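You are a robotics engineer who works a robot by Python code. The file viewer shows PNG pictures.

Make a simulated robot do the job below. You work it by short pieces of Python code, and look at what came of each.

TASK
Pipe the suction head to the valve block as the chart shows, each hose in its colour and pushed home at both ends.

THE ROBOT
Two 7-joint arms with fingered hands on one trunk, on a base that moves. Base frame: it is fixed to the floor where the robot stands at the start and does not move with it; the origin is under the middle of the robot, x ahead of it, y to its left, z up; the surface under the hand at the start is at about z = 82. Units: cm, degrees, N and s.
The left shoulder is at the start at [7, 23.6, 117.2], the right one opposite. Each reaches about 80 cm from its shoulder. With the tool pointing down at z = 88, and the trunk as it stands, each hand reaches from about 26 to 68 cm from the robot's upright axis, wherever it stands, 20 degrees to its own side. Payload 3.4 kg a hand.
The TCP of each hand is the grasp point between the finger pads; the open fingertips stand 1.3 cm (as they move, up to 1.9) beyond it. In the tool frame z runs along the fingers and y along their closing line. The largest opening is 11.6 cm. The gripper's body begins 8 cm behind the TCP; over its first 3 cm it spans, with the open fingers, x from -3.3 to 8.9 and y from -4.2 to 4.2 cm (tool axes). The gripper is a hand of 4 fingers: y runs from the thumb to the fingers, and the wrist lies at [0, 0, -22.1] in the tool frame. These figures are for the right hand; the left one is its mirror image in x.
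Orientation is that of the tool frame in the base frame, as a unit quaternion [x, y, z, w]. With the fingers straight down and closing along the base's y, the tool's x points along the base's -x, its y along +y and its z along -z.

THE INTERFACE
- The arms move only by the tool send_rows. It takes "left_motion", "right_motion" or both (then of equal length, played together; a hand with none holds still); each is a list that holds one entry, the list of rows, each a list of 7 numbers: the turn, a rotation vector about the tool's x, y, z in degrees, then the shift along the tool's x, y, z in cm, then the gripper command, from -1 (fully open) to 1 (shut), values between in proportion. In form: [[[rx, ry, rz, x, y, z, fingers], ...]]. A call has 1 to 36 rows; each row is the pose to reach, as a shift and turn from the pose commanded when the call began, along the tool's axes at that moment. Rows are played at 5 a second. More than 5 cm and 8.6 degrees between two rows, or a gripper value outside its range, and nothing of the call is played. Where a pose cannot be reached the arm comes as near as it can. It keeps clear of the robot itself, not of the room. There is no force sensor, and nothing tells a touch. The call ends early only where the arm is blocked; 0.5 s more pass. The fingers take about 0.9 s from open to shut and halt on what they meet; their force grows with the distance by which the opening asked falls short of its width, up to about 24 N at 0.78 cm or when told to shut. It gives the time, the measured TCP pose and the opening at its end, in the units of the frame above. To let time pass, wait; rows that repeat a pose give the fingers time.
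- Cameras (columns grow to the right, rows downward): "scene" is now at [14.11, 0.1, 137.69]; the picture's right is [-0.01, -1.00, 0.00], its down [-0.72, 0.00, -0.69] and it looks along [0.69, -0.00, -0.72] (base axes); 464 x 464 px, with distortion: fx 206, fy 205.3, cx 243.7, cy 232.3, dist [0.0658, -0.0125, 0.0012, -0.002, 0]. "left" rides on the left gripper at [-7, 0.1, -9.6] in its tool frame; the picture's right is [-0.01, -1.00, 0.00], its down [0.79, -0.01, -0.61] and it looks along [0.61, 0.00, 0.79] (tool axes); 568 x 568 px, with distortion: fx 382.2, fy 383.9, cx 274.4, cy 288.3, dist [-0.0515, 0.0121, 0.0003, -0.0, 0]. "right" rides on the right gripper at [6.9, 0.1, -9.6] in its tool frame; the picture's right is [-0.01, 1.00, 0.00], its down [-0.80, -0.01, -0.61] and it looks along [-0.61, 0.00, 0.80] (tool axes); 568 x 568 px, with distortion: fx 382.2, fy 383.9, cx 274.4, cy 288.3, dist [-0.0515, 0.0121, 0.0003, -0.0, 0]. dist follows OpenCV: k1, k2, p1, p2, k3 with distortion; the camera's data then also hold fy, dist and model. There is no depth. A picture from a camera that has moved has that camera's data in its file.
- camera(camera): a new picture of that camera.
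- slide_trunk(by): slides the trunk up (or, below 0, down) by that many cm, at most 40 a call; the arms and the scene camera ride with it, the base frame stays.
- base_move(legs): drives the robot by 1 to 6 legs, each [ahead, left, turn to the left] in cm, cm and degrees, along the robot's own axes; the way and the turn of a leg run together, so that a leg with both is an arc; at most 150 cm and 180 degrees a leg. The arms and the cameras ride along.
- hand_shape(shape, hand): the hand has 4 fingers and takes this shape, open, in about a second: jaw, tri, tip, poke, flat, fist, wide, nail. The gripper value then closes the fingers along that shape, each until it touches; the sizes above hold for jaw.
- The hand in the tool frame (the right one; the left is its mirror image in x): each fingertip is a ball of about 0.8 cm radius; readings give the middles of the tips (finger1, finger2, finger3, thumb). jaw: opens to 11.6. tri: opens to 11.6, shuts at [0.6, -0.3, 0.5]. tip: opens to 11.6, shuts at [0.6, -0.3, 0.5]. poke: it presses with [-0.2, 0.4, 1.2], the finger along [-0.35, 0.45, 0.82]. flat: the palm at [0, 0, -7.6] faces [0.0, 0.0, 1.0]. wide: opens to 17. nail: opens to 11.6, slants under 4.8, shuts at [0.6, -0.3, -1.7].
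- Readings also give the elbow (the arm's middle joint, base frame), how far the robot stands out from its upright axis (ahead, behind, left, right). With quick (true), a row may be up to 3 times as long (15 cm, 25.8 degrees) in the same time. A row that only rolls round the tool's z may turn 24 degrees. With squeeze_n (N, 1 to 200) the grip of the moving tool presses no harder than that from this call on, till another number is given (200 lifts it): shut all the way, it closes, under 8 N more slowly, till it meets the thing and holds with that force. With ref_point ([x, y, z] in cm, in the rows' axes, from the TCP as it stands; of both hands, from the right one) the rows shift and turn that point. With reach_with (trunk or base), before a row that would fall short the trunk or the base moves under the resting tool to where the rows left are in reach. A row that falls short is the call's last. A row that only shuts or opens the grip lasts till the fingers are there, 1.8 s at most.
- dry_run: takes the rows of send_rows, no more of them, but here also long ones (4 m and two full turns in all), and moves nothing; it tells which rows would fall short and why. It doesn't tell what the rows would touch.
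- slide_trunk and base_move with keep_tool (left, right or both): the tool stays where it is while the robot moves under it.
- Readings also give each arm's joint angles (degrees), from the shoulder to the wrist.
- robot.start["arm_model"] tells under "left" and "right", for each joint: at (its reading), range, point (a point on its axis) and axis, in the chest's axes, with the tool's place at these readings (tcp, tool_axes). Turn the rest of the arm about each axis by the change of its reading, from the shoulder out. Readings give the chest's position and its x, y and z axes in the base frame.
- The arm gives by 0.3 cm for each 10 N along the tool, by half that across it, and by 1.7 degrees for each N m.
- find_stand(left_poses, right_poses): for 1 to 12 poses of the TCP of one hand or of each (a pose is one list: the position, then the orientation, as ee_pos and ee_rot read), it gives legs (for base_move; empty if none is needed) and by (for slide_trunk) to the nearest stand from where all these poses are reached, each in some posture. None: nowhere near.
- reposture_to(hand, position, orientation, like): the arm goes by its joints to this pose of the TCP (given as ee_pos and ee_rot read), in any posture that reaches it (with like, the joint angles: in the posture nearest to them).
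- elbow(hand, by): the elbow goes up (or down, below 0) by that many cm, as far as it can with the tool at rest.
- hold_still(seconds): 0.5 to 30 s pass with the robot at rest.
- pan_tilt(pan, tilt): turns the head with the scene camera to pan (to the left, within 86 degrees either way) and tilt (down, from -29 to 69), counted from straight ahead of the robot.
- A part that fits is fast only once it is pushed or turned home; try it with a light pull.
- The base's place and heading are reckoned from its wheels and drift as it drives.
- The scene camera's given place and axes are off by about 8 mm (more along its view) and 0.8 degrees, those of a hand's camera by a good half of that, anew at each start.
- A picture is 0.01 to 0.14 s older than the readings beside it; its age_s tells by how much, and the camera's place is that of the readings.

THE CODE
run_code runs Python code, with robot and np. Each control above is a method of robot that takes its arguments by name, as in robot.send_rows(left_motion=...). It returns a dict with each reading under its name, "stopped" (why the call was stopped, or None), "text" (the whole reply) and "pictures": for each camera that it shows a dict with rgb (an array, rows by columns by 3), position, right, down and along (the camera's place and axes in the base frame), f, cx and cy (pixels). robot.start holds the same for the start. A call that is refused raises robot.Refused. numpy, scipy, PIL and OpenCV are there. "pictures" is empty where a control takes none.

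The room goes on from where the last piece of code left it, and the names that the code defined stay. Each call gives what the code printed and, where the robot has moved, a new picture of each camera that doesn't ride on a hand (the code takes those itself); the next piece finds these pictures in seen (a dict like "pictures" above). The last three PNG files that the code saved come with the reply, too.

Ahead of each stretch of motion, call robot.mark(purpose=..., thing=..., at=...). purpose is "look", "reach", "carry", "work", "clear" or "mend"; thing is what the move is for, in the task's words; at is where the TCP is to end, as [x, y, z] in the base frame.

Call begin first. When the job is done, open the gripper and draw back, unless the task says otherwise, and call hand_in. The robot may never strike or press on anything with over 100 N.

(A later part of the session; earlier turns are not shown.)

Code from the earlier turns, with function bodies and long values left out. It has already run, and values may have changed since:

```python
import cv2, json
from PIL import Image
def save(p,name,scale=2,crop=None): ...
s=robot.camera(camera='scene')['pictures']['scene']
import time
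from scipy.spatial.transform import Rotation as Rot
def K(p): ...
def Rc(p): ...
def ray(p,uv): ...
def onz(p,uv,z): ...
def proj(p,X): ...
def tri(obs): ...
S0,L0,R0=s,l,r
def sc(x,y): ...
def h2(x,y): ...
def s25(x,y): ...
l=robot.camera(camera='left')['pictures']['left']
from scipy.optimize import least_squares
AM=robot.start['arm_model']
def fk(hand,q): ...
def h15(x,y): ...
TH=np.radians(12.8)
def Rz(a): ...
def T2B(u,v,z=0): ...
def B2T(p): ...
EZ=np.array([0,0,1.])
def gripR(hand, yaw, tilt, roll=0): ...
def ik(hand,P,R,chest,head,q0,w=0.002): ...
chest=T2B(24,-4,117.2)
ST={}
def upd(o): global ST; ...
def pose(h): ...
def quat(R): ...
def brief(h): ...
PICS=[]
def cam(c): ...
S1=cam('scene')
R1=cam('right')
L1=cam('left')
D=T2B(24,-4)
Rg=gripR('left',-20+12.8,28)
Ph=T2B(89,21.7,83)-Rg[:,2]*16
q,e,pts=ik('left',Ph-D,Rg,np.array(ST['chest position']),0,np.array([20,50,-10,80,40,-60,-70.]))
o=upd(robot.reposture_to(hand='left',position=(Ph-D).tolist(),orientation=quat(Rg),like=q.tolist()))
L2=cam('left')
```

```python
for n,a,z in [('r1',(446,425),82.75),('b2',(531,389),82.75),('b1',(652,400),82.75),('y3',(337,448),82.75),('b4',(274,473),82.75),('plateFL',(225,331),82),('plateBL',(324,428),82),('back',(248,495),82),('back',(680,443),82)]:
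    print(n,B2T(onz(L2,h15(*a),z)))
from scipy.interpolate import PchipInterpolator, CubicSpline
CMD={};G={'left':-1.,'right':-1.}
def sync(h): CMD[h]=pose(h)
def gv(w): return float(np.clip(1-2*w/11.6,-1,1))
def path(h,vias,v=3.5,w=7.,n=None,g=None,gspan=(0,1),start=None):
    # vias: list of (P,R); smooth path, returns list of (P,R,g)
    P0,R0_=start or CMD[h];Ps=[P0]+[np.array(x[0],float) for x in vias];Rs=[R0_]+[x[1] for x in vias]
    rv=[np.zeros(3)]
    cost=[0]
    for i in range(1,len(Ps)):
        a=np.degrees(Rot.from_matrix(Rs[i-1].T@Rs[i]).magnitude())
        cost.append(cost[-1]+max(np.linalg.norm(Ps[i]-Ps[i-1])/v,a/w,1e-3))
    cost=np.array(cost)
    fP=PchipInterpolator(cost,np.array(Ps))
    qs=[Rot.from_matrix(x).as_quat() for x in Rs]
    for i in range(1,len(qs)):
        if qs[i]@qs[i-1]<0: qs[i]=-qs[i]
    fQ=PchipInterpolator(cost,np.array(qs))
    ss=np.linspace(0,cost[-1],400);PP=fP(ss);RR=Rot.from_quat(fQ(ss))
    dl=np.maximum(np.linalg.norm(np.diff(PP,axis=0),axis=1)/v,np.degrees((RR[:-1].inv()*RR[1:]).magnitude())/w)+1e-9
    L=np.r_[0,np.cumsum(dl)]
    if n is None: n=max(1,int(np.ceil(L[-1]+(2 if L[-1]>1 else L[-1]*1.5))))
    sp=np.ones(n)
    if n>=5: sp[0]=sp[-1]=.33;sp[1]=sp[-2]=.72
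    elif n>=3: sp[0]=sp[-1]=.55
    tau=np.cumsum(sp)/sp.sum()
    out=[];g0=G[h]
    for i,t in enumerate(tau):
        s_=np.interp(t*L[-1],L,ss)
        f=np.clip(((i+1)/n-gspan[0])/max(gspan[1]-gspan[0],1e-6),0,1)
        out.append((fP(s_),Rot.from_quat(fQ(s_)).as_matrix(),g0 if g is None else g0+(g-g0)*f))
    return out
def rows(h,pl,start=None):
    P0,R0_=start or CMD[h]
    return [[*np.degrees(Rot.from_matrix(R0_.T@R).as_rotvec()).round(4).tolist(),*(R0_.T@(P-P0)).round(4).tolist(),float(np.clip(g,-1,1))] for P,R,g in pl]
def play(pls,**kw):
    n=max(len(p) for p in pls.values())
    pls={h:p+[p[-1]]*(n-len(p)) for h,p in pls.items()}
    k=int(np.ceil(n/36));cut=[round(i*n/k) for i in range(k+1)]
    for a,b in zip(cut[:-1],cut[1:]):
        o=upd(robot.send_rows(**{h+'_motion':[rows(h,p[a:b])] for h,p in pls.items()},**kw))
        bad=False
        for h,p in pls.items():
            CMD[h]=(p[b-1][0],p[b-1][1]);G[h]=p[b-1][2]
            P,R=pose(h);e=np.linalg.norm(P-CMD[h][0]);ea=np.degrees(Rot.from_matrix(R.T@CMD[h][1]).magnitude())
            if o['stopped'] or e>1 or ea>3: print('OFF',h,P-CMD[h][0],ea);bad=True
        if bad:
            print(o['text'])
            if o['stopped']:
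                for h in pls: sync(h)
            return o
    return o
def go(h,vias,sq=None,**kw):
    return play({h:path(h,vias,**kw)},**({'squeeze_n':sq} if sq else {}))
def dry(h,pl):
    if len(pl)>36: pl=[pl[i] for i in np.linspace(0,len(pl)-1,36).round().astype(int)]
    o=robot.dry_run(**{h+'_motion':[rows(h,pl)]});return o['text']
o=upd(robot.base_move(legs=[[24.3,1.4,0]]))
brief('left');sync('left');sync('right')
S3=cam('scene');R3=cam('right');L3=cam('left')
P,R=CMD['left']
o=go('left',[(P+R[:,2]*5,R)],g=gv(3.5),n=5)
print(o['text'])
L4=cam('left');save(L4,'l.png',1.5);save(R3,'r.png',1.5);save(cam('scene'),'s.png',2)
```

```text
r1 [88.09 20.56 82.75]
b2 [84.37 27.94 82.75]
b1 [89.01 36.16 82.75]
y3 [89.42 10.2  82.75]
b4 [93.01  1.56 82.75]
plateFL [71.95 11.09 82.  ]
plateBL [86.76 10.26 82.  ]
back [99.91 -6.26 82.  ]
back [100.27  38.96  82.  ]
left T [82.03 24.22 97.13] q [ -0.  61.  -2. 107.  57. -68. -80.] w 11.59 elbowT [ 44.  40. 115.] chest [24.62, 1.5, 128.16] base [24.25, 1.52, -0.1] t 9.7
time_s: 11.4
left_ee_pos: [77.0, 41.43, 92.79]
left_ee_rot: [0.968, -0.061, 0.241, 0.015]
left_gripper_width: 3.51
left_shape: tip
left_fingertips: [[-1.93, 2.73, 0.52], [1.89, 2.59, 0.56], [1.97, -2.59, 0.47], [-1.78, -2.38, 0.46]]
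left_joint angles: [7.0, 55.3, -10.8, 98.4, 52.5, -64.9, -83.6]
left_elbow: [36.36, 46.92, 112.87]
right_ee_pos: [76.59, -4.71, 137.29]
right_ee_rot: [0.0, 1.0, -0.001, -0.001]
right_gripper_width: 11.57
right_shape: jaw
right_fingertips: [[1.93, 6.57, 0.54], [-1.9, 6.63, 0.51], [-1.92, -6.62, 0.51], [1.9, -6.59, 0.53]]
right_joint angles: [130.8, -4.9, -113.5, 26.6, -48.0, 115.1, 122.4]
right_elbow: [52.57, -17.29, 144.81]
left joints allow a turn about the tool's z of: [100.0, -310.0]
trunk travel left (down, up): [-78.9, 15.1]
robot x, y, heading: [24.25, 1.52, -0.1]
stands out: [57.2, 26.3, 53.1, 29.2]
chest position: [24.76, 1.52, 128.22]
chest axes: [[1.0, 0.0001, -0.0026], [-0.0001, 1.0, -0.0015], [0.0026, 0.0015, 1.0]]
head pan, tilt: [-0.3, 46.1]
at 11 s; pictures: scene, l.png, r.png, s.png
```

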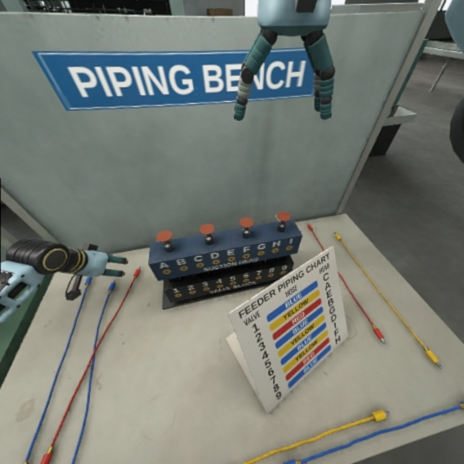

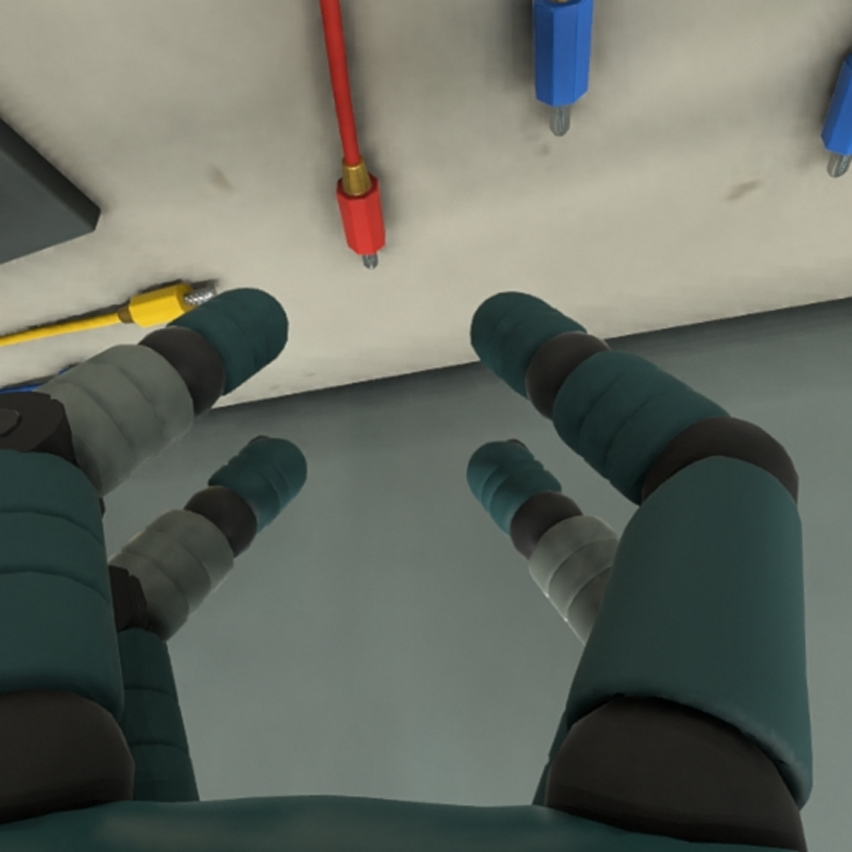

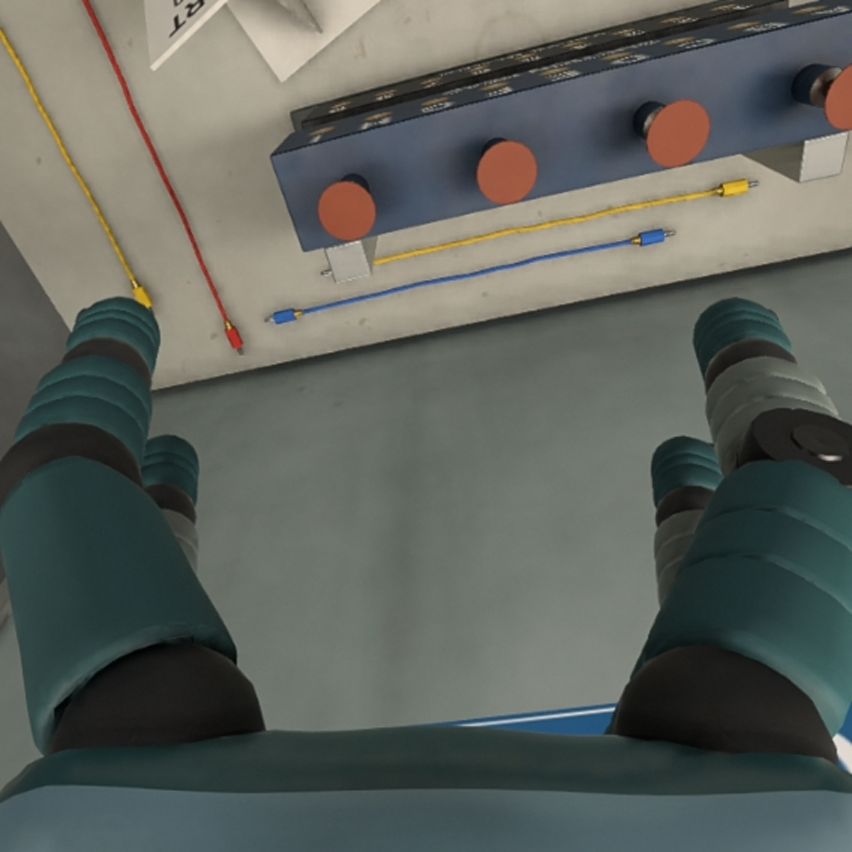

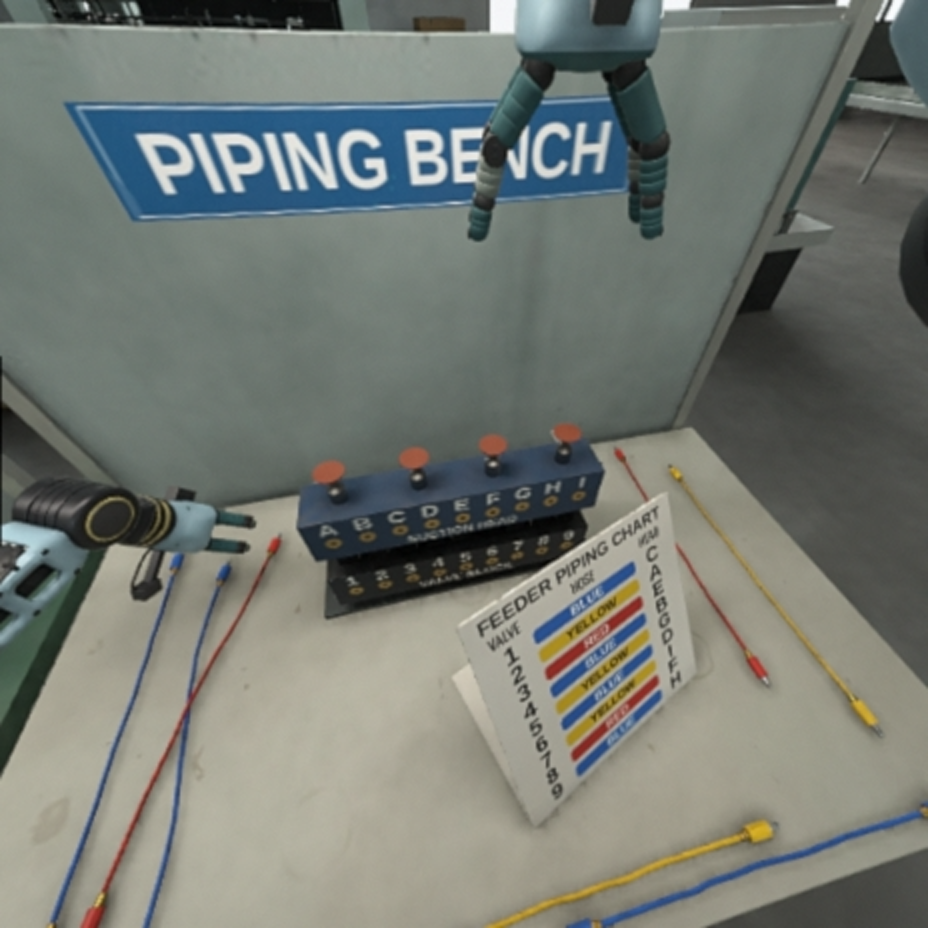

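```python
for p in (L3,L4): pass
print(B2T(onz(L4,h15(361,217),82.75)),B2T(onz(L4,h15(372,262),82.75)),B2T(onz(L4,h15(352,165),82.75)))
a=onz(L4,h15(372,262),82.75);b=onz(L4,h15(352,165),82.75);yaw=np.degrees(np.arctan2(*(a-b)[[1,0]]));print(yaw)
C=onz(L4,h15(361,217),82.75)
Rg=gripR('left',yaw,0);d=Rz(yaw)[:,0]
Ph=C-2.6*d+EZ*5
pl=path('left',[(Ph,Rg)],v=2.5,w=6,g=gv(3.0))
print(dry('left',pl))
pr=path('right',[CMD['right']],n=len(pl),g=gv(3.0))
```

```text
[87.93 20.1  82.75] [90.23 19.54 82.75] [85.79 20.75 82.75]
-2.3946701398290644
every row is in reach
left fingertips at the last pose, as now bent (base frame): [[76.7, 36.6, 87.3], [80.5, 36.5, 87.3], [80.7, 41.7, 87.3], [76.9, 41.6, 87.4]]
at 11 s; pictures: scene
```

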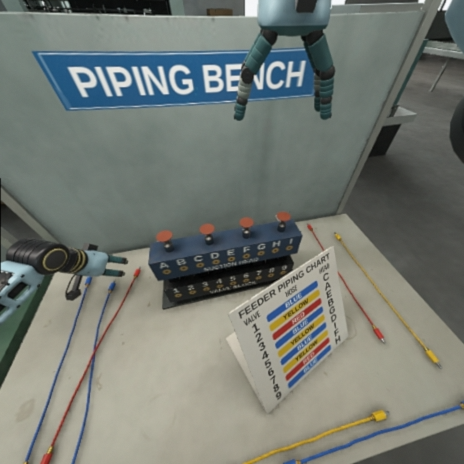

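```python
o=play({'left':pl,'right':pr});print(o['text'])
L5=cam('left');R5=cam('right');S5=cam('scene')
save(L5,'l.png',2);save(R5,'r.png',1.5);save(S5,'s.png',4,(0,180,250,380))
```

```text
time_s: 13.6
left_ee_pos: [78.72, 39.14, 87.94]
left_ee_rot: [1.0, -0.021, 0.001, 0.001]
left_gripper_width: 3.09
left_shape: tip
left_fingertips: [[-1.91, 2.3, 0.53], [1.99, 2.35, 0.52], [1.9, -2.27, 0.45], [-1.88, -2.29, 0.46]]
left_joint angles: [39.8, 36.3, -30.8, 63.1, 45.9, -89.7, -86.8]
left_elbow: [48.05, 40.03, 112.04]
right_ee_pos: [76.61, -4.7, 137.29]
right_ee_rot: [0.0, 1.0, -0.001, -0.001]
right_gripper_width: 2.81
right_shape: jaw
right_fingertips: [[1.89, 2.23, 0.47], [-1.93, 2.24, 0.37], [-1.92, -2.25, 0.33], [1.89, -2.28, 0.54]]
right_joint angles: [130.9, -4.9, -113.5, 26.7, -47.9, 115.1, 122.5]
right_elbow: [52.57, -17.29, 144.81]
left joints allow a turn about the tool's z of: [90.0, -300.0]
right joints allow a turn about the tool's z of: [50.0, -290.0]
trunk travel left (down, up): [-78.9, 15.1]
robot x, y, heading: [24.25, 1.52, -0.1]
stands out: [58.2, 26.3, 46.1, 29.2]
chest position: [24.76, 1.53, 128.15]
chest axes: [[1.0, 0.0, -0.0031], [0.0, 1.0, -0.0012], [0.0031, 0.0012, 1.0]]
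head pan, tilt: [-0.3, 46.1]
at 14 s; pictures: scene, l.png, r.png, s.png
```

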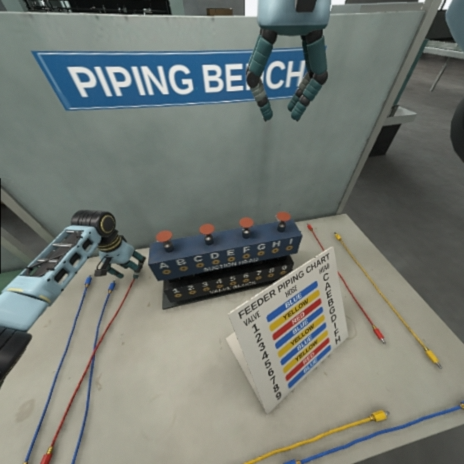

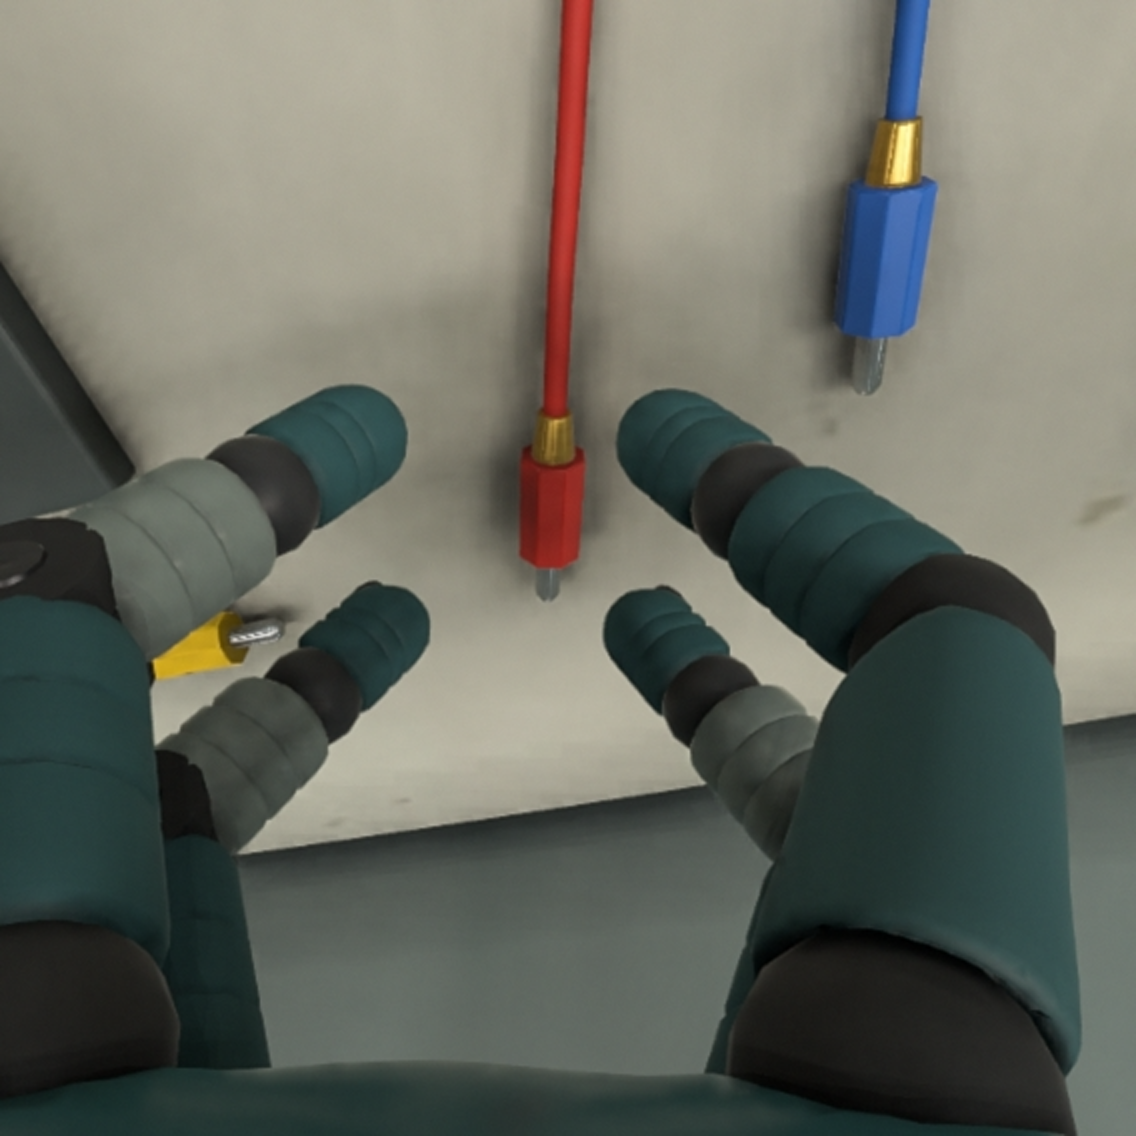

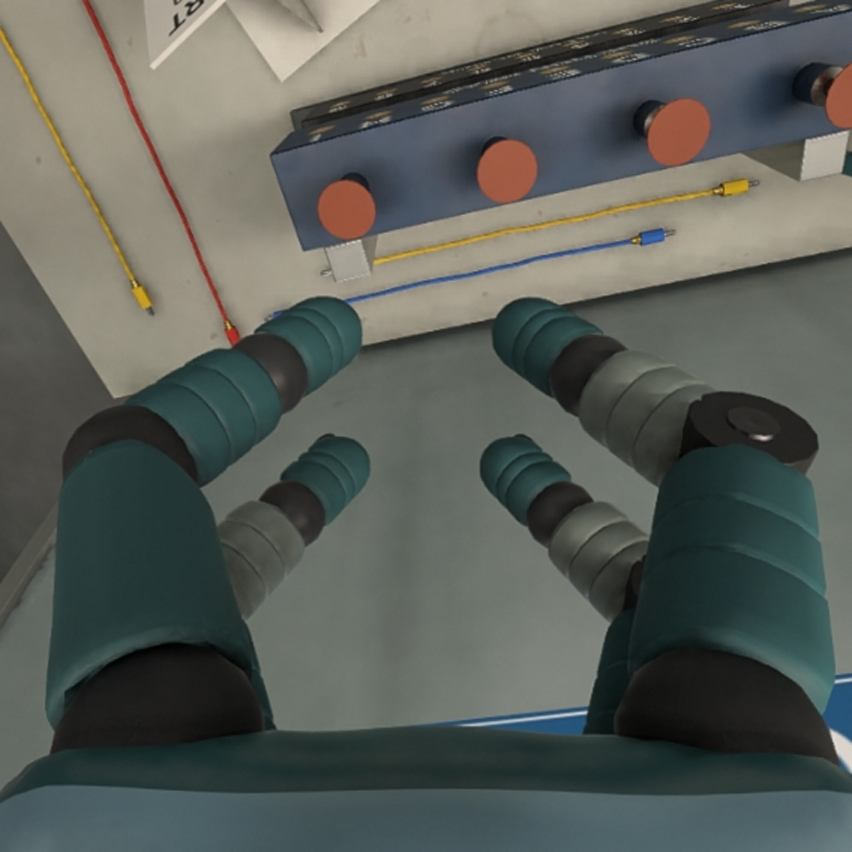

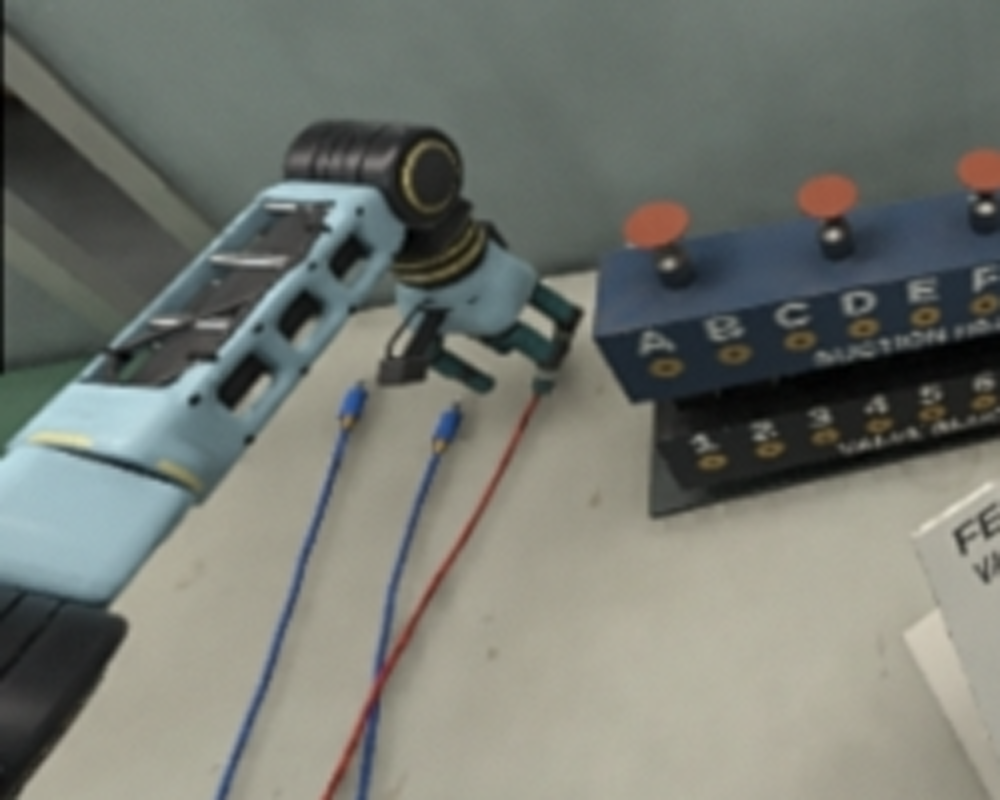

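```python
def toolof(p):
    h=p['cam'];st=p['st'];return np.array(st[h+'_ee_pos']),Rot.from_quat(st[h+'_ee_rot']).as_matrix()
S0['cam']='scene';L0['cam']='left';R0['cam']='right'
for p in (S0,L0,R0): p['st']={k:v for k,v in robot.start.items() if k not in('pictures','text')}
for h in('left','right'):
    A=[(toolof(p)[1].T@(p['position']-toolof(p)[0]),toolof(p)[1].T@Rc(p)) for p in PICS if p['cam']==h]
    for a in A: print(h,np.round(a[0],3),np.round(Rot.from_matrix(a[1]).as_rotvec(degrees=True),2))
def overlay_tips(p,scale=2):
    im=cv2.resize(p['rgb'],None,fx=scale,fy=scale,interpolation=cv2.INTER_CUBIC)
    P,R=toolof(p)
    for t in p['st'][p['cam']+'_fingertips']:
        X=P+R@np.array(t);v=X-p['position'];v/=np.linalg.norm(v);a=np.cross(v,[0,1,0.3]);a/=np.linalg.norm(a);b=np.cross(v,a)
        for uv in proj(p,[X+.8*(a*np.cos(t_)+b*np.sin(t_)) for t_ in np.linspace(0,6.28,40)]):
            cv2.circle(im,tuple(((uv+.5)*scale-.5).round().astype(int)),1,(255,0,255),-1)
    return im
Image.fromarray(overlay_tips(L5,3)[500:1150,400:1200]).save('l.png')
Image.fromarray(overlay_tips(R5,3)[500:1150,400:1200]).save('r.png')
save(R1,'r1.png',2)
```

```text
left [-6.95  0.11 -9.61] [-29.17  29.48 -87.  ]
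left [-6.93  0.04 -9.7 ] [-29.14  29.59 -86.92]
left [-7.04  0.19 -9.71] [-29.09  29.41 -87.07]
left [-6.96 -0.   -9.8 ] [-29.3   29.39 -86.86]
left [-6.96  0.22 -9.53] [-29.23  29.45 -86.94]
right [ 7.31  0.01 -9.64] [-29.19 -29.31  87.1 ]
right [ 7.09 -0.14 -9.37] [-29.12 -29.51  86.94]
right [ 6.88  0.14 -9.68] [-29.15 -29.54  86.99]
at 14 s; pictures: l.png, r.png, r1.png
```

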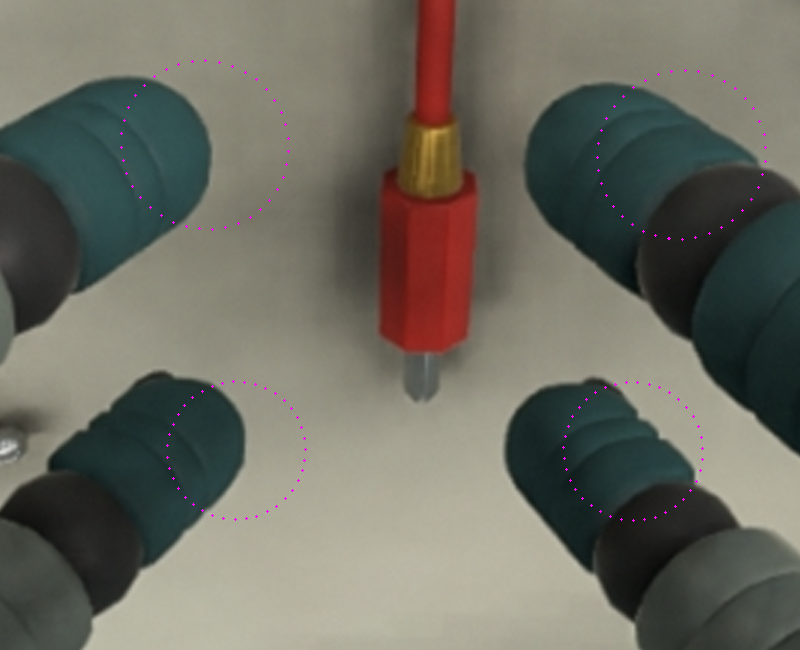

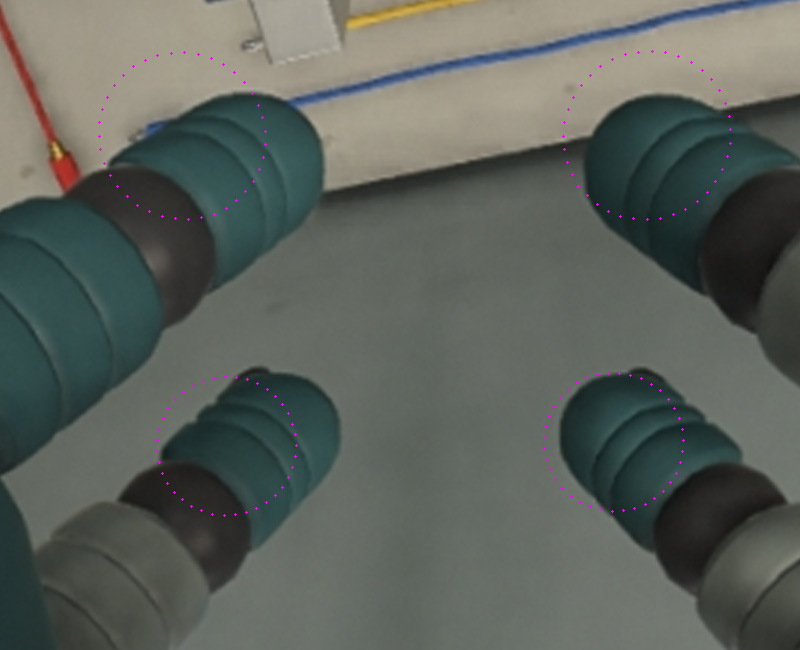

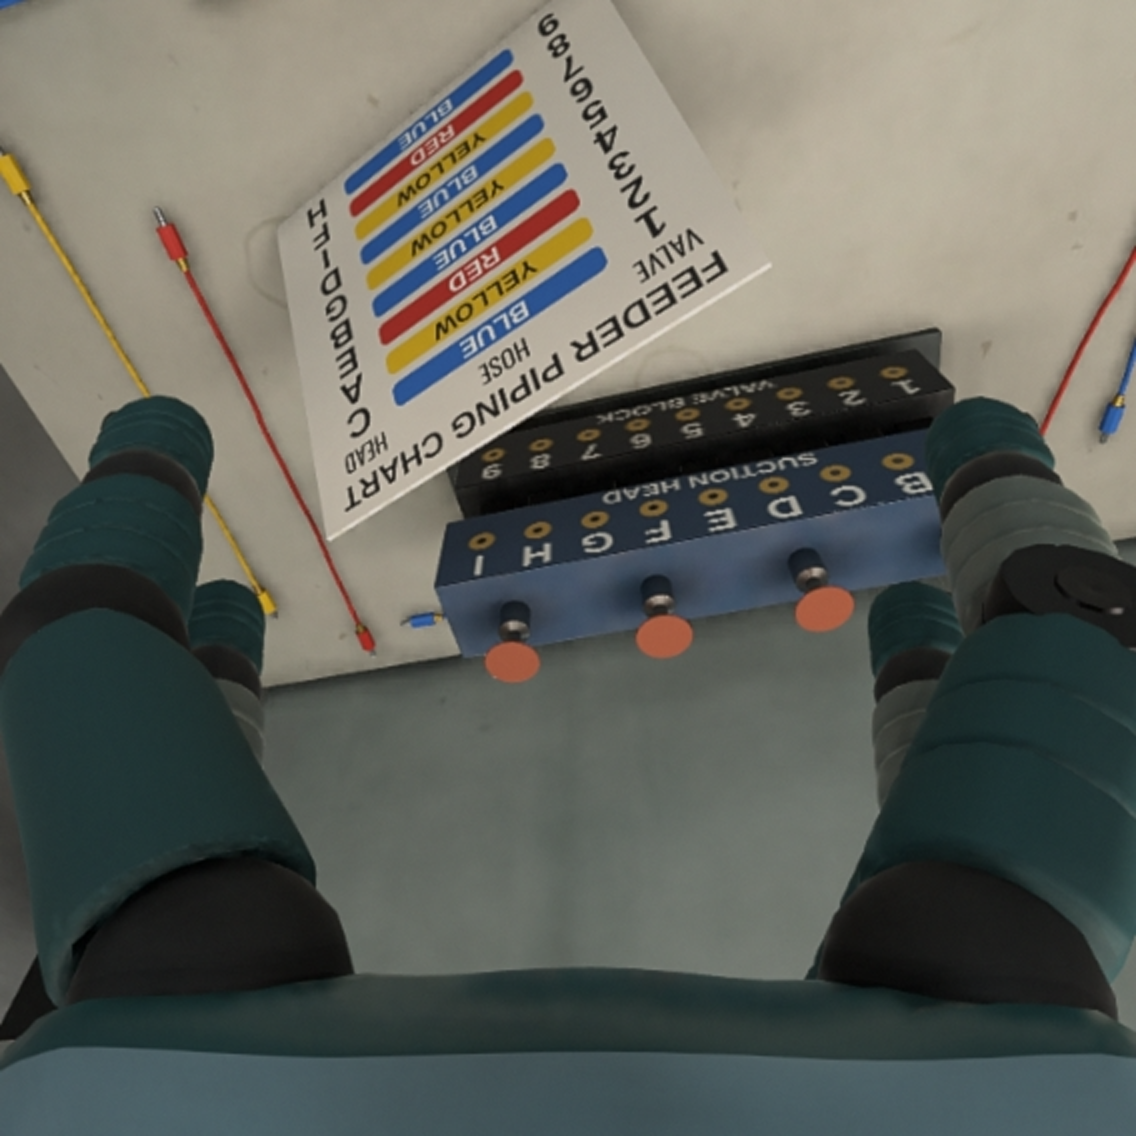

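```python
from scipy.ndimage import map_coordinates, gaussian_filter
Rn_L=Rot.from_rotvec([-29.19,29.46,-86.96],degrees=True).as_matrix()
Rn_R=Rot.from_rotvec([-29.15,-29.45,87.0],degrees=True).as_matrix()
EX0={'left':(np.array([-6.97,.1,-9.64]),Rn_L),'right':(np.array([6.97,.05,-9.6]),Rn_R)}
def nrm(p,uv):
    uv=np.array(uv,float).reshape(-1,1,2)
    return cv2.undistortPointsIter(uv,K(p),np.array(p['dist']),None,None,(3,50,1e-9))[:,0]
def pc(p,c):
    c=np.atleast_2d(c);x=c[:,0]/c[:,2];y=c[:,1]/c[:,2];k1,k2,p1,p2,k3=p['dist'];r2=x*x+y*y
    f=1+k1*r2+k2*r2*r2
    return np.c_[p['f']*(x*f+2*p1*x*y+p2*(r2+2*x*x))+p['cx'],p['fy']*(y*f+p1*(r2+2*y*y)+2*p2*x*y)+p['cy']]
def samp(im,uv):
    uv=np.array(uv);sh=uv.shape[:-1];u=uv.reshape(-1,2)
    return np.stack([map_coordinates(im[...,k],[u[:,1],u[:,0]],order=1,mode='nearest') for k in range(3)],-1).reshape(*sh,3)
def tip_edges(p,ex,rng=6):
    t,Rm=ex;im=gaussian_filter(p['rgb'].astype(float),(.6,.6,0));out=[]
    for X in p['st'][p['cam']+'_fingertips']:
        X=np.array(X);c=(X-t)@Rm;uv=pc(p,c)[0]
        v=c/np.linalg.norm(c);a=np.cross([0,1,0],v);a/=np.linalg.norm(a);b=np.cross(v,a)
        sgn=-1 if c[0]>0 else 1
        angs=np.radians(np.arange(-65,31,8)) if abs(X[1])<5 else np.radians(np.arange(-90,-10,8))
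        pts=[]
        for an in angs:
            e=pc(p,c+.8*(sgn*a*np.cos(an)+b*np.sin(an)))[0];dv=(e-uv)/np.linalg.norm(e-uv)
            ss=np.arange(-rng,rng+.01,.25);pr=samp(im,e+ss[:,None]*dv).sum(1);g=np.gradient(pr);i=np.argmax(g)
            if 2<i<len(ss)-3 and g[i]>3: 
                w=np.clip(g[i-3:i+4],0,None);pts.append(e+(w@ss[i-3:i+4]/w.sum())*dv)
        if len(pts)>4: out.append((X,np.array(pts)))
    return out
def mkex(h,x): return EX0[h][0]+x[:3],EX0[h][1]@Rot.from_rotvec(x[3:6],degrees=True).as_matrix()
def tipres(p,ex,eds,rad,dx=None):
    r=[]
    for j,(X,pts) in enumerate(eds):
        c=(X+(0 if dx is None else dx[j])-ex[0])@ex[1];n=np.c_[nrm(p,pts),np.ones(len(pts))];n/=np.linalg.norm(n,axis=1)[:,None]
        r.append((np.linalg.norm(np.cross(n,c),axis=1)-rad))
    return np.concatenate(r)
XE={'left':np.array([0,-.65,0,0,0,0.]),'right':np.array([0,-.4,0,0,0,0.])}
TP={'left':[L1,L2,L3,L4,L5],'right':[R1,R3,R5]}
for h in XE:
    x=np.r_[XE[h],.8]
    for rng in (10,6,4):
        ed=[tip_edges(p,mkex(h,x),rng) for p in TP[h]]
        f=lambda x:np.r_[np.concatenate([tipres(p,mkex(h,x),e,x[6]) for p,e in zip(TP[h],ed)])/.1,x[:3]/.5,x[3:6]/.5,(x[6]-.8)/.05]
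        o_=least_squares(f,x,loss='soft_l1');x=o_.x
    print(h,x,np.std(o_.fun[:-7])*.1,len(o_.fun));XE[h]=x[:6]
def ring(p,uv,r=4.5,it=4):
    im=p['rgb'].astype(float);w=np.clip(im[...,0]-im[...,2]-8,0,None);uv=np.array(uv,float)
    yy,xx=np.mgrid[:im.shape[0],:im.shape[1]]
    for _ in range(it):
        m=np.clip(r+.5-np.hypot(xx-uv[0],yy-uv[1]),0,1)*w;uv=np.array([(m*xx).sum(),(m*yy).sum()])/m.sum()
    return uv
save(S3,'s.png',6,(140,205,315,315));save(S1,'s1.png',7,(160,160,300,255));save(L3,'l.png',2)
```

```text
left [-0.08 -0.51 -0.07  0.23  0.4  -0.37  0.76] 0.03637314665284868 193
right [ 0.95 -0.31 -0.58 -1.67  0.09 -0.57  0.83] 0.027948961220568103 108
at 14 s; pictures: s.png, s1.png, l.png
```

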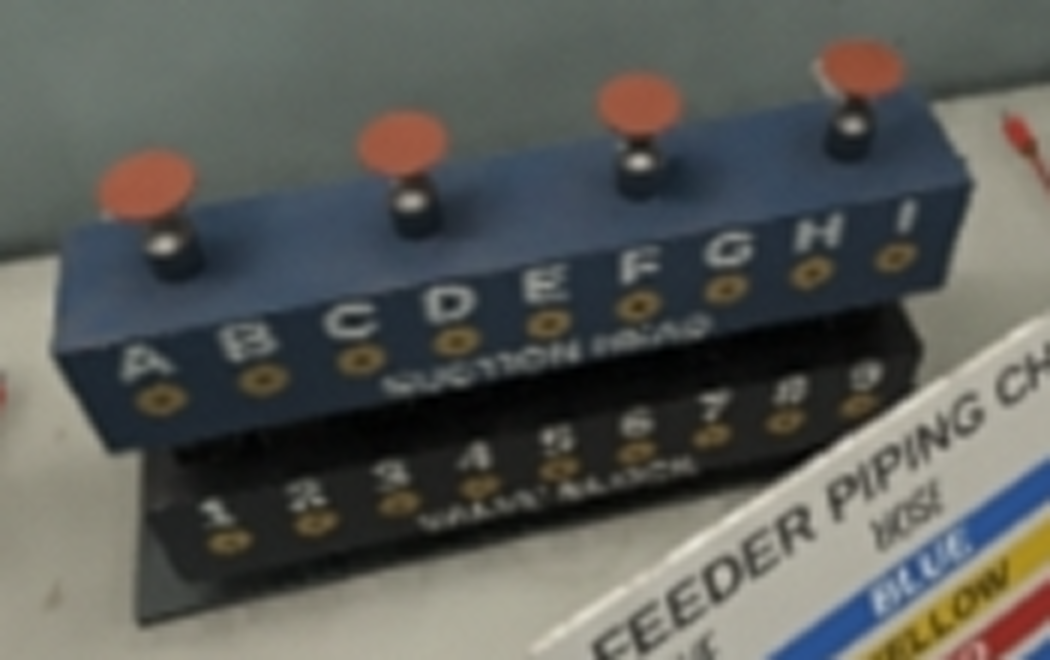

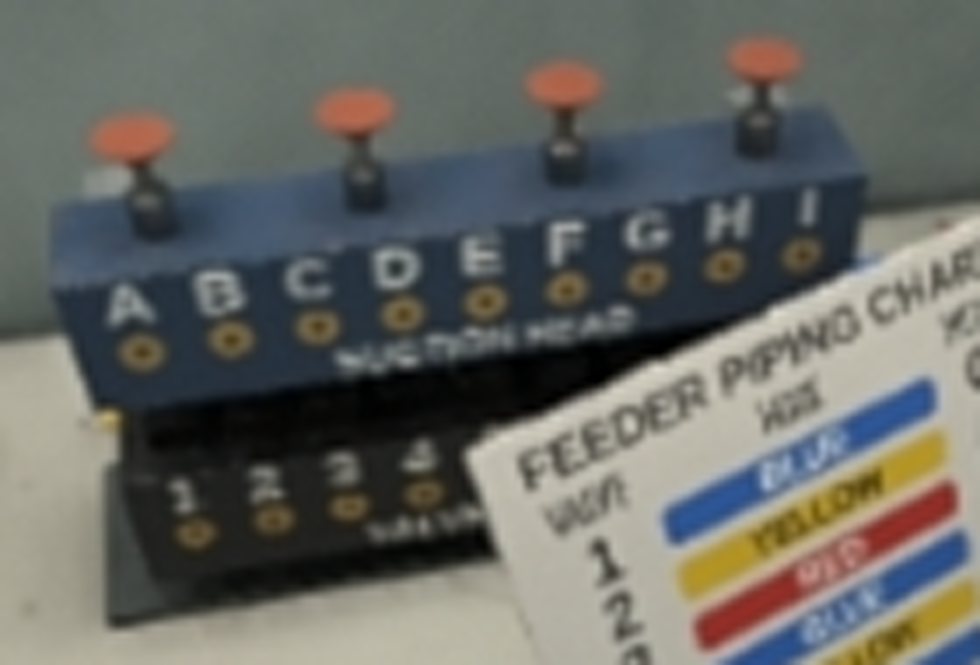

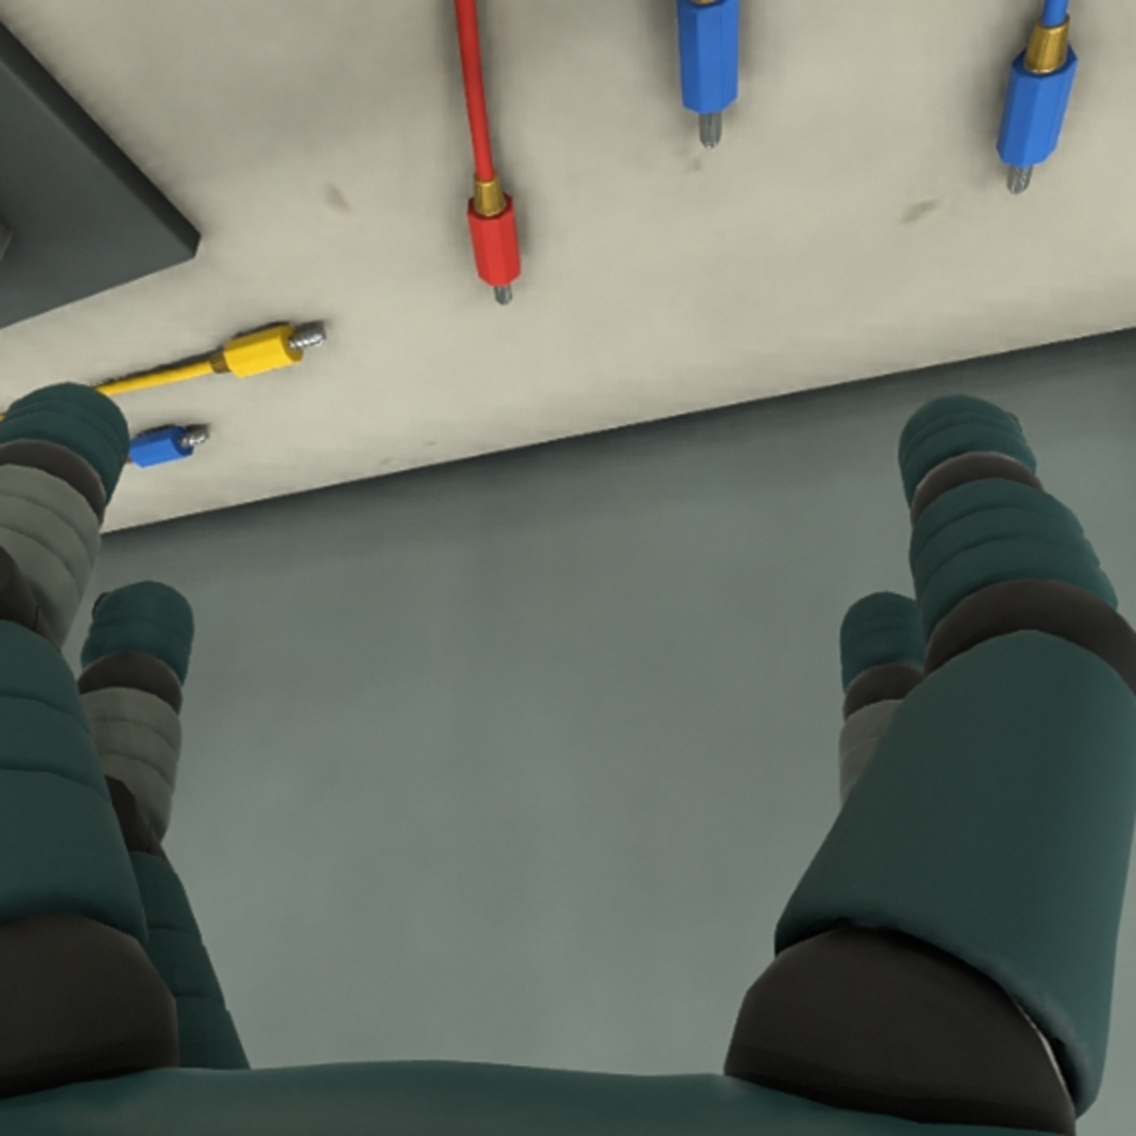

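```python
NAMES='123456789ABCDEFGHI'
def ports(U):
    # U: x,y,yaw of lower centre, zlow, zup, pitch, upper face offset
    R=Rz(U[2]);d={}
    for i,n in enumerate(NAMES):
        up=i//9;d[n]=np.array([U[0],U[1],0])+R@np.array([up*U[6],(4-i%9)*U[5],U[4] if up else U[3]])
    return d
def cr(x0,y0,s): return lambda x,y:(x0+(x+.5)/s-.5,y0+(y+.5)/s-.5)
OBS=[]
def addo(p,f,d,sig=1.,ringr=None):
    for n,a in d.items():
        uv=np.array(f(*a))
        if ringr: uv=ring(p,uv,ringr)
        OBS.append((p,n,uv,sig))
for p in (S0,L0,R0,S1,R1,L1,L2): p['ep']=0
for p in (S3,R3,L3,L4,L5,R5,S5): p['ep']=1
addo(S0,sc,dict(A=(158,310),B=(231,301),C=(301,293),D=(370,284),E=(436,275),F=(502,267),G=(566,259),**{'1':(207,473),'2':(269,464),'3':(330,455),'4':(390,445)}),.25,5)
addo(S1,cr(160,160,7),dict(A=(141,353),B=(231,340),C=(318,327),D=(403,314),E=(485,302),F=(566,289),G=(646,277),H=(724,266),I=(801,254),**{'1':(196,532),'2':(273,519),'3':(349,506),'4':(423,493)}),.25,4.5)
addo(S3,cr(140,205,6),dict(A=(161,399),B=(263,380),C=(362,360),D=(457,342),E=(549,323),F=(639,306),G=(726,289),H=(812,273),I=(895,257),**{'1':(229,542),'2':(316,522),'3':(399,503),'4':(480,486),'5':(559,468),'6':(636,452),'7':(712,436),'8':(786,421)}),.25,5)
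addo(R0,h2,dict(C=(889,569),D=(815,583),E=(742,595),F=(671,608),G=(601,620),H=(533,631),I=(467,643),**{'2':(885,447),'3':(825,458),'4':(765,470),'5':(707,481),'6':(650,492),'7':(593,503)}),.3,10)
addo(R1,h2,dict(B=(897,461),C=(835,473),D=(773,485),E=(713,497),F=(654,508),G=(596,519),H=(538,530),I=(482,540),**{'1':(894,373),'2':(841,384),'3':(790,394),'4':(738,404),'5':(688,414),'6':(638,425),'7':(588,435),'8':(540,445),'9':(493,455)}),.3,9)
addo(L3,h2,dict(r1f=(503,294),b2f=(710,137),b1f=(1018,182),y3l=(315,334),b4l=(200,434),t1=(338,199),t2=(920,211),t3=(694,164),plBLt=(196,257),tplBL=(201,236),t4=(386,461),t5=(430,443)))
addo(L4,h15,dict(r1f=(371,260),b2f=(560,125),b1f=(838,165),y3l=(207,291),t1=(220,178),t2=(742,190),t3=(543,150),plBLt=(95,230),tplBL=(101,211)))
addo(L5,h2,dict(r1f=(547,590),b2f=(867,380),y3l=(273,630),t2=(1103,510),t3=(829,427),t4=(336,822),t5=(402,800)))
addo(L2,h15,dict(y3l=(362,446),b4l=(294,472),plBLt=(324,429),t1=(312,340),tplFL=(226,331),vbFLb=(177,386),vbFLt=(138,512),vbBLt=(229,539),vbBLb=(242,430),hdBLb=(214,621),hdBLt=(197,765)))
OBS=[o for o in OBS if o[1] not in('vbFLt','vbBLt','vbBLb','hdBLb')]
addo(R3,h15,dict(y3l=(754,184),b4l=(671,234),b4r=(270,320),y3r=(326,273),chTR=(153,68),tftR=(283,81),hdFRt=(271,154),hdBRt=(302,251),cup4=(347,209),cup3=(507,172),cup2=(678,133),vbFRt=(296,129)))
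addo(R1,h2,dict(b4r=(405,622),chTR=(329,539),chTL=(772,264),tchBR=(277,228),hdFRt=(435,586),hdBRt=(464,657),cup4=(512,662),cup3=(664,636),cup2=(824,609),tplFL=(940,327),vbFLb=(914,351),r2n=(158,212),vbFRt=(455,487)))
addo(R0,h2,dict(b4r=(388,694),chTR=(278,660),chTL=(835,347),tchBR=(230,268),hdFRt=(411,702),hdBRt=(446,776),cup4=(502,803),cup3=(687,776),tplFL=(997,380),r2n=(90,248)))
addo(S0,sc,dict(chTR=(873,178),chTL=(418,350),tchBR=(942,640),tchBL=(592,866),tftL=(417,648),cup1=(147,123),cup2=(329,106),cup3=(500,90),cup4=(662,73),tplFL=(143,552),hdFLt=(82,248),hdFRt=(746,173),hdBLt=(87,190),hdFLb=(120,362),vbFLb=(180,514)),.6)
addo(S3,cr(140,205,6),dict(cup1=(147,186),cup2=(403,143),cup3=(639,102),cup4=(862,67),hdFLt=(52,352),hdFRt=(972,181),hdBLt=(63,231),hdBRt=(916,88),hdFLb=(107,455),tplFL=(138,626),vbFLb=(188,583)),.6)
addo(S3,h2,dict(chTL=(457,629),chTR=(667,492),tchBL=(538,826),tchBR=(696,677),tftL=(451,676)),.8)
addo(S0,lambda x,y:(x,y),dict(b1n=(52.5,338),r1n=(71.5,328.3),b2n=(90,346),y1l=(177.5,335.5)),.8)
addo(L0,h2,dict(b1n=(302,245),r1n=(346,212),b2n=(454,279),y1l=(764,258)))
XE['scene']=np.zeros(6);XE['right']=np.array([0,-.4,0,0,0,0.])
def campose(p,XE_=None):
    XE_=XE_ or XE;c=p['cam']
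    if c=='scene':
        R=Rc(p);U_,_,V_=np.linalg.svd(R);R=U_@V_;x=XE_[c];return p['position']+R@x[:3],R@Rot.from_rotvec(x[3:],degrees=True).as_matrix()
    P,R=toolof(p)
    R2=Rc(p)@EX0[c][1].T;R=Rot.from_matrix([R,R2]).mean().as_matrix()
    t,Rm=mkex(c,XE_[c]);return P+R@t,R@Rm
TE={h:[(p,tip_edges(p,mkex(h,x),6)) for p in TP[h]] for h,x in (('left',XE['left']),('right',np.array([.5,-.35,-.3,-.7,0,-.3])))}
def BA(OBS,U0,verbose=True):
    global XE
    pics=list({id(o[0]):o[0] for o in OBS}.values());eps=sorted({p['ep'] for p in pics})
    names=sorted({o[1] for o in OBS if o[1] not in list(NAMES)})
    X0=[]
    for n in names:
        ob=[(o[0],o[2]) for o in OBS if o[1]==n];X0.append(tri(ob)[0] if len(ob)>1 else onz(ob[0][0],ob[0][1],82.7))
    idx={n:i for i,n in enumerate(names)}
    by=[[o for o in OBS if o[0] is p] for p in pics]
    x0=np.r_[XE['left'],XE['right'],XE['scene'],U0,82.,np.zeros(3*len(eps)),np.zeros(6*len(pics)),np.ravel(X0)]
    def un(x):
        a=26;b=a+3*len(eps);c=b+6*len(pics)
        return dict(left=x[:6],right=x[6:12],scene=x[12:18]),x[18:25],x[25],x[a:b].reshape(-1,3),x[b:c].reshape(-1,6),x[c:].reshape(-1,3)
    def f(x,det=False):
        xe,U,zt,E,N,X=un(x);pt=ports(U);r=[];dd=[]
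        for p,ob,nz in zip(pics,by,N):
            P,R=campose(p,xe);e=E[eps.index(p['ep'])];b=np.r_[p['st']['robot x, y, heading'][:2],0]
            P=Rz(e[2])@(P-b)+b+[e[0],e[1],0]+nz[:3];R=Rot.from_rotvec(nz[3:],degrees=True).as_matrix()@Rz(e[2])@R
            W=np.array([pt[o[1]] if o[1] in pt else X[idx[o[1]]] for o in ob])
            e_=pc(p,(W-P)@R)-np.array([o[2] for o in ob]);r.append((e_/np.array([[o[3]] for o in ob])).ravel())
            if det: dd+=[(p['cam'],o[1],ee) for o,ee in zip(ob,e_) if np.linalg.norm(ee)>2*o[3]]
        if det: return dd
        for h in TE:
            r+= [tipres(p,mkex(h,xe[h]),e,.79)/.15 for p,e in TE[h] if e]
            r+=[xe[h][:3]/.45,xe[h][3:]/.45]
        r+=[xe['scene'][:3]/.8,xe['scene'][3:]/.8]
        for e,k in zip(E,eps): r.append(e/([.001]*3 if k==1 else [.7,.7,.7]))
        for p,nz in zip(pics,N): r.append(nz/([.12]*3+[.1]*3 if p['cam']=='scene' else [.06]*3+[.1]*3))
        r.append([(X[idx[n]][2]-zt)/.03 for n in names if n[0]=='t'])
        r.append([(X[idx[n]][2]-zt-.7)/.12 for n in names if n[0] in 'rby' and n[1].isdigit()])
        return np.concatenate(r)
    o_=least_squares(f,x0,loss='soft_l1',x_scale='jac',max_nfev=25)
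    xe,U,zt,E,N,X=un(o_.x);XE={k:v.copy() for k,v in xe.items()}
    sd=np.sqrt(np.diag(np.linalg.pinv(o_.jac.T@o_.jac)))
    if verbose:
        print('cost',o_.cost,len(o_.fun));print(xe,'\nsd',sd[:18]);print('U',U,sd[18:25],'zt',zt,sd[25]);print('E',E);print(f(o_.x,True))
    return U,zt,dict(zip(names,X)),dict(zip(eps,E))
t0=time.time()
U,ZT,PT,EP=BA(OBS,np.array([74,5,12.8,89,103,4.2,0]));print(time.time()-t0)
TH=np.radians(U[2])
for n,X in {**PT,**{k:v for k,v in ports(U).items() if k in '159AI'}}.items(): print(n,B2T(X))
```

```text
cost 481.45421696872836 754
{'left': array([-0.11, -0.56,  0.07, -0.19,  0.18, -0.47]), 'right': array([ 0.26, -0.41, -0.39, -0.23,  0.08, -0.31]), 'scene': array([ 0.04,  0.06,  1.46, -0.09,  0.  ,  0.16])} 
sd [0.07 0.05 0.06 0.29 0.22 0.16 0.11 0.05 0.09 0.23 0.19 0.19 0.24 0.25 0.24 0.22 0.22 0.18]
U [ 73.52   4.88  13.07  88.75 101.94   4.21  -0.21] [0.2  0.13 0.28 0.28 0.22 0.02 0.08] zt 81.83410176016504 0.1784541932386728
E [[0.1  0.04 0.02]
 [0.   0.   0.  ]]
[('scene', 'chTR', array([-1.23,  0.34])), ('scene', 'chTL', array([-0.4 , -1.96])), ('scene', 'tchBR', array([-0.39, -2.38])), ('right', 'tplFL', array([-2.13, -1.16])), ('right', 'B', array([ 0.64, -0.18])), ('right', '9', array([0.44, 0.66])), ('right', 'vbFRt', array([-2.93,  0.21])), ('left', 't1', array([-7.18,  5.46])), ('left', 't4', array([-0.35,  3.77])), ('left', 't5', array([-1.08,  2.  ])), ('left', 't4', array([-0.62,  6.1 ])), ('left', 't5', array([0.12, 2.75])), ('left', 'y3l', array([-3.42, -1.48])), ('left', 'b4l', array([-2.03, -1.69])), ('left', 'plBLt', array([-1.49,  1.54])), ('left', 't1', array([23.76, 17.37])), ('left', 'tplFL', array([2.3 , 0.51]))]
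33.09511995315552
b1f [90.4  35.41 83.22]
b1n [41.74 35.89 82.58]
b2f [86.81 27.3  82.61]
b2n [37.72 27.29 82.57]
b4l [93.82  3.31 82.59]
b4r [ 93.82 -45.31  82.57]
chTL [ 55.47  -8.27 108.41]
chTR [ 65.83 -36.1  108.51]
cup1 [ 75.67   3.1  111.52]
cup2 [ 75.77  -6.97 111.52]
cup3 [ 75.72 -16.87 111.57]
cup4 [ 75.58 -26.73 111.71]
hdBLt [ 79.31   8.06 106.37]
hdBRt [ 79.   -31.62 106.54]
hdFLb [72.39  8.05 98.75]
hdFLt [ 72.55   7.98 106.3 ]
hdFRt [ 72.28 -31.52 106.52]
plBLt [84.85 11.5  83.54]
r1f [90.66 19.46 82.46]
r1n [42.94 32.53 82.57]
r2n [ 48.54 -50.19  82.55]
t1 [91.47 10.01 73.56]
t2 [92.07 33.22 81.85]
t3 [88.16 26.67 81.84]
t4 [100.46   8.87  81.58]
t5 [98.38 12.46 82.38]
tchBL [ 41.48 -14.04  81.84]
tchBR [ 52.09 -41.71  81.84]
tftL [59.54 -6.85 81.84]
tftR [ 69.64 -34.55  81.84]
tplBL [85.45 10.65 81.84]
tplFL [72.77 11.2  81.84]
vbFLb [72.84  7.83 85.13]
vbFRt [ 72.88 -32.29  92.48]
y1l [34.95  8.09 82.56]
y3l [90.07 12.11 82.57]
y3r [ 89.48 -36.45  82.54]
1 [72.72  4.96 88.75]
5 [ 72.72 -11.87  88.75]
9 [ 72.72 -28.69  88.75]
A [ 72.51   4.96 101.94]
I [ 72.51 -28.69 101.94]
at 14 s; pictures: none, as the robot has not moved
```

```python
bad={('t1',id(L2))}
OBS=[o for o in OBS if (o[1],id(o[0])) not in bad and o[1] not in('t4','t5')]
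def projc(p,X):
    P,R=campose(p);return pc(p,(np.atleast_2d(X)-P)@R)
def draw(p,segs,scale,crop,name,col=(255,0,255)):
    im=p['rgb'][crop[1]:crop[3],crop[0]:crop[2]];im=cv2.resize(np.ascontiguousarray(im),None,fx=scale,fy=scale,interpolation=cv2.INTER_CUBIC)
    for sg in segs:
        uv=((projc(p,sg)-crop[:2]+.5)*scale-.5).round().astype(np.int32)
        if len(uv)==1: cv2.drawMarker(im,tuple(int(a) for a in uv[0]),col,cv2.MARKER_CROSS,9,1)
        else: cv2.polylines(im,[uv],False,col,1)
    Image.fromarray(im).save(name);return im
def handwire(p,h):
    P=np.array(p['st'][h+'_ee_pos']);R=Rot.from_quat(p['st'][h+'_ee_rot']).as_matrix();sg=[]
    for z in(-8,-12,-17):
        sg.append([P+R@[a,b,z] for a,b in[(3.3,4.2),(3.3,-4.2),(-3.3,-4.2),(-3.3,4.2),(3.3,4.2)]])
    sg.append([P,P+R@[0,0,-22.1]]);return sg
draw(S3,handwire(S3,'left'),8,(10,225,140,310),'a.png');draw(S5,handwire(S5,'left'),9,(60,200,160,300),'b.png')
save(S3,'c.png',8,(10,225,140,310))
```

```text
at 14 s; pictures: a.png, b.png, c.png
```

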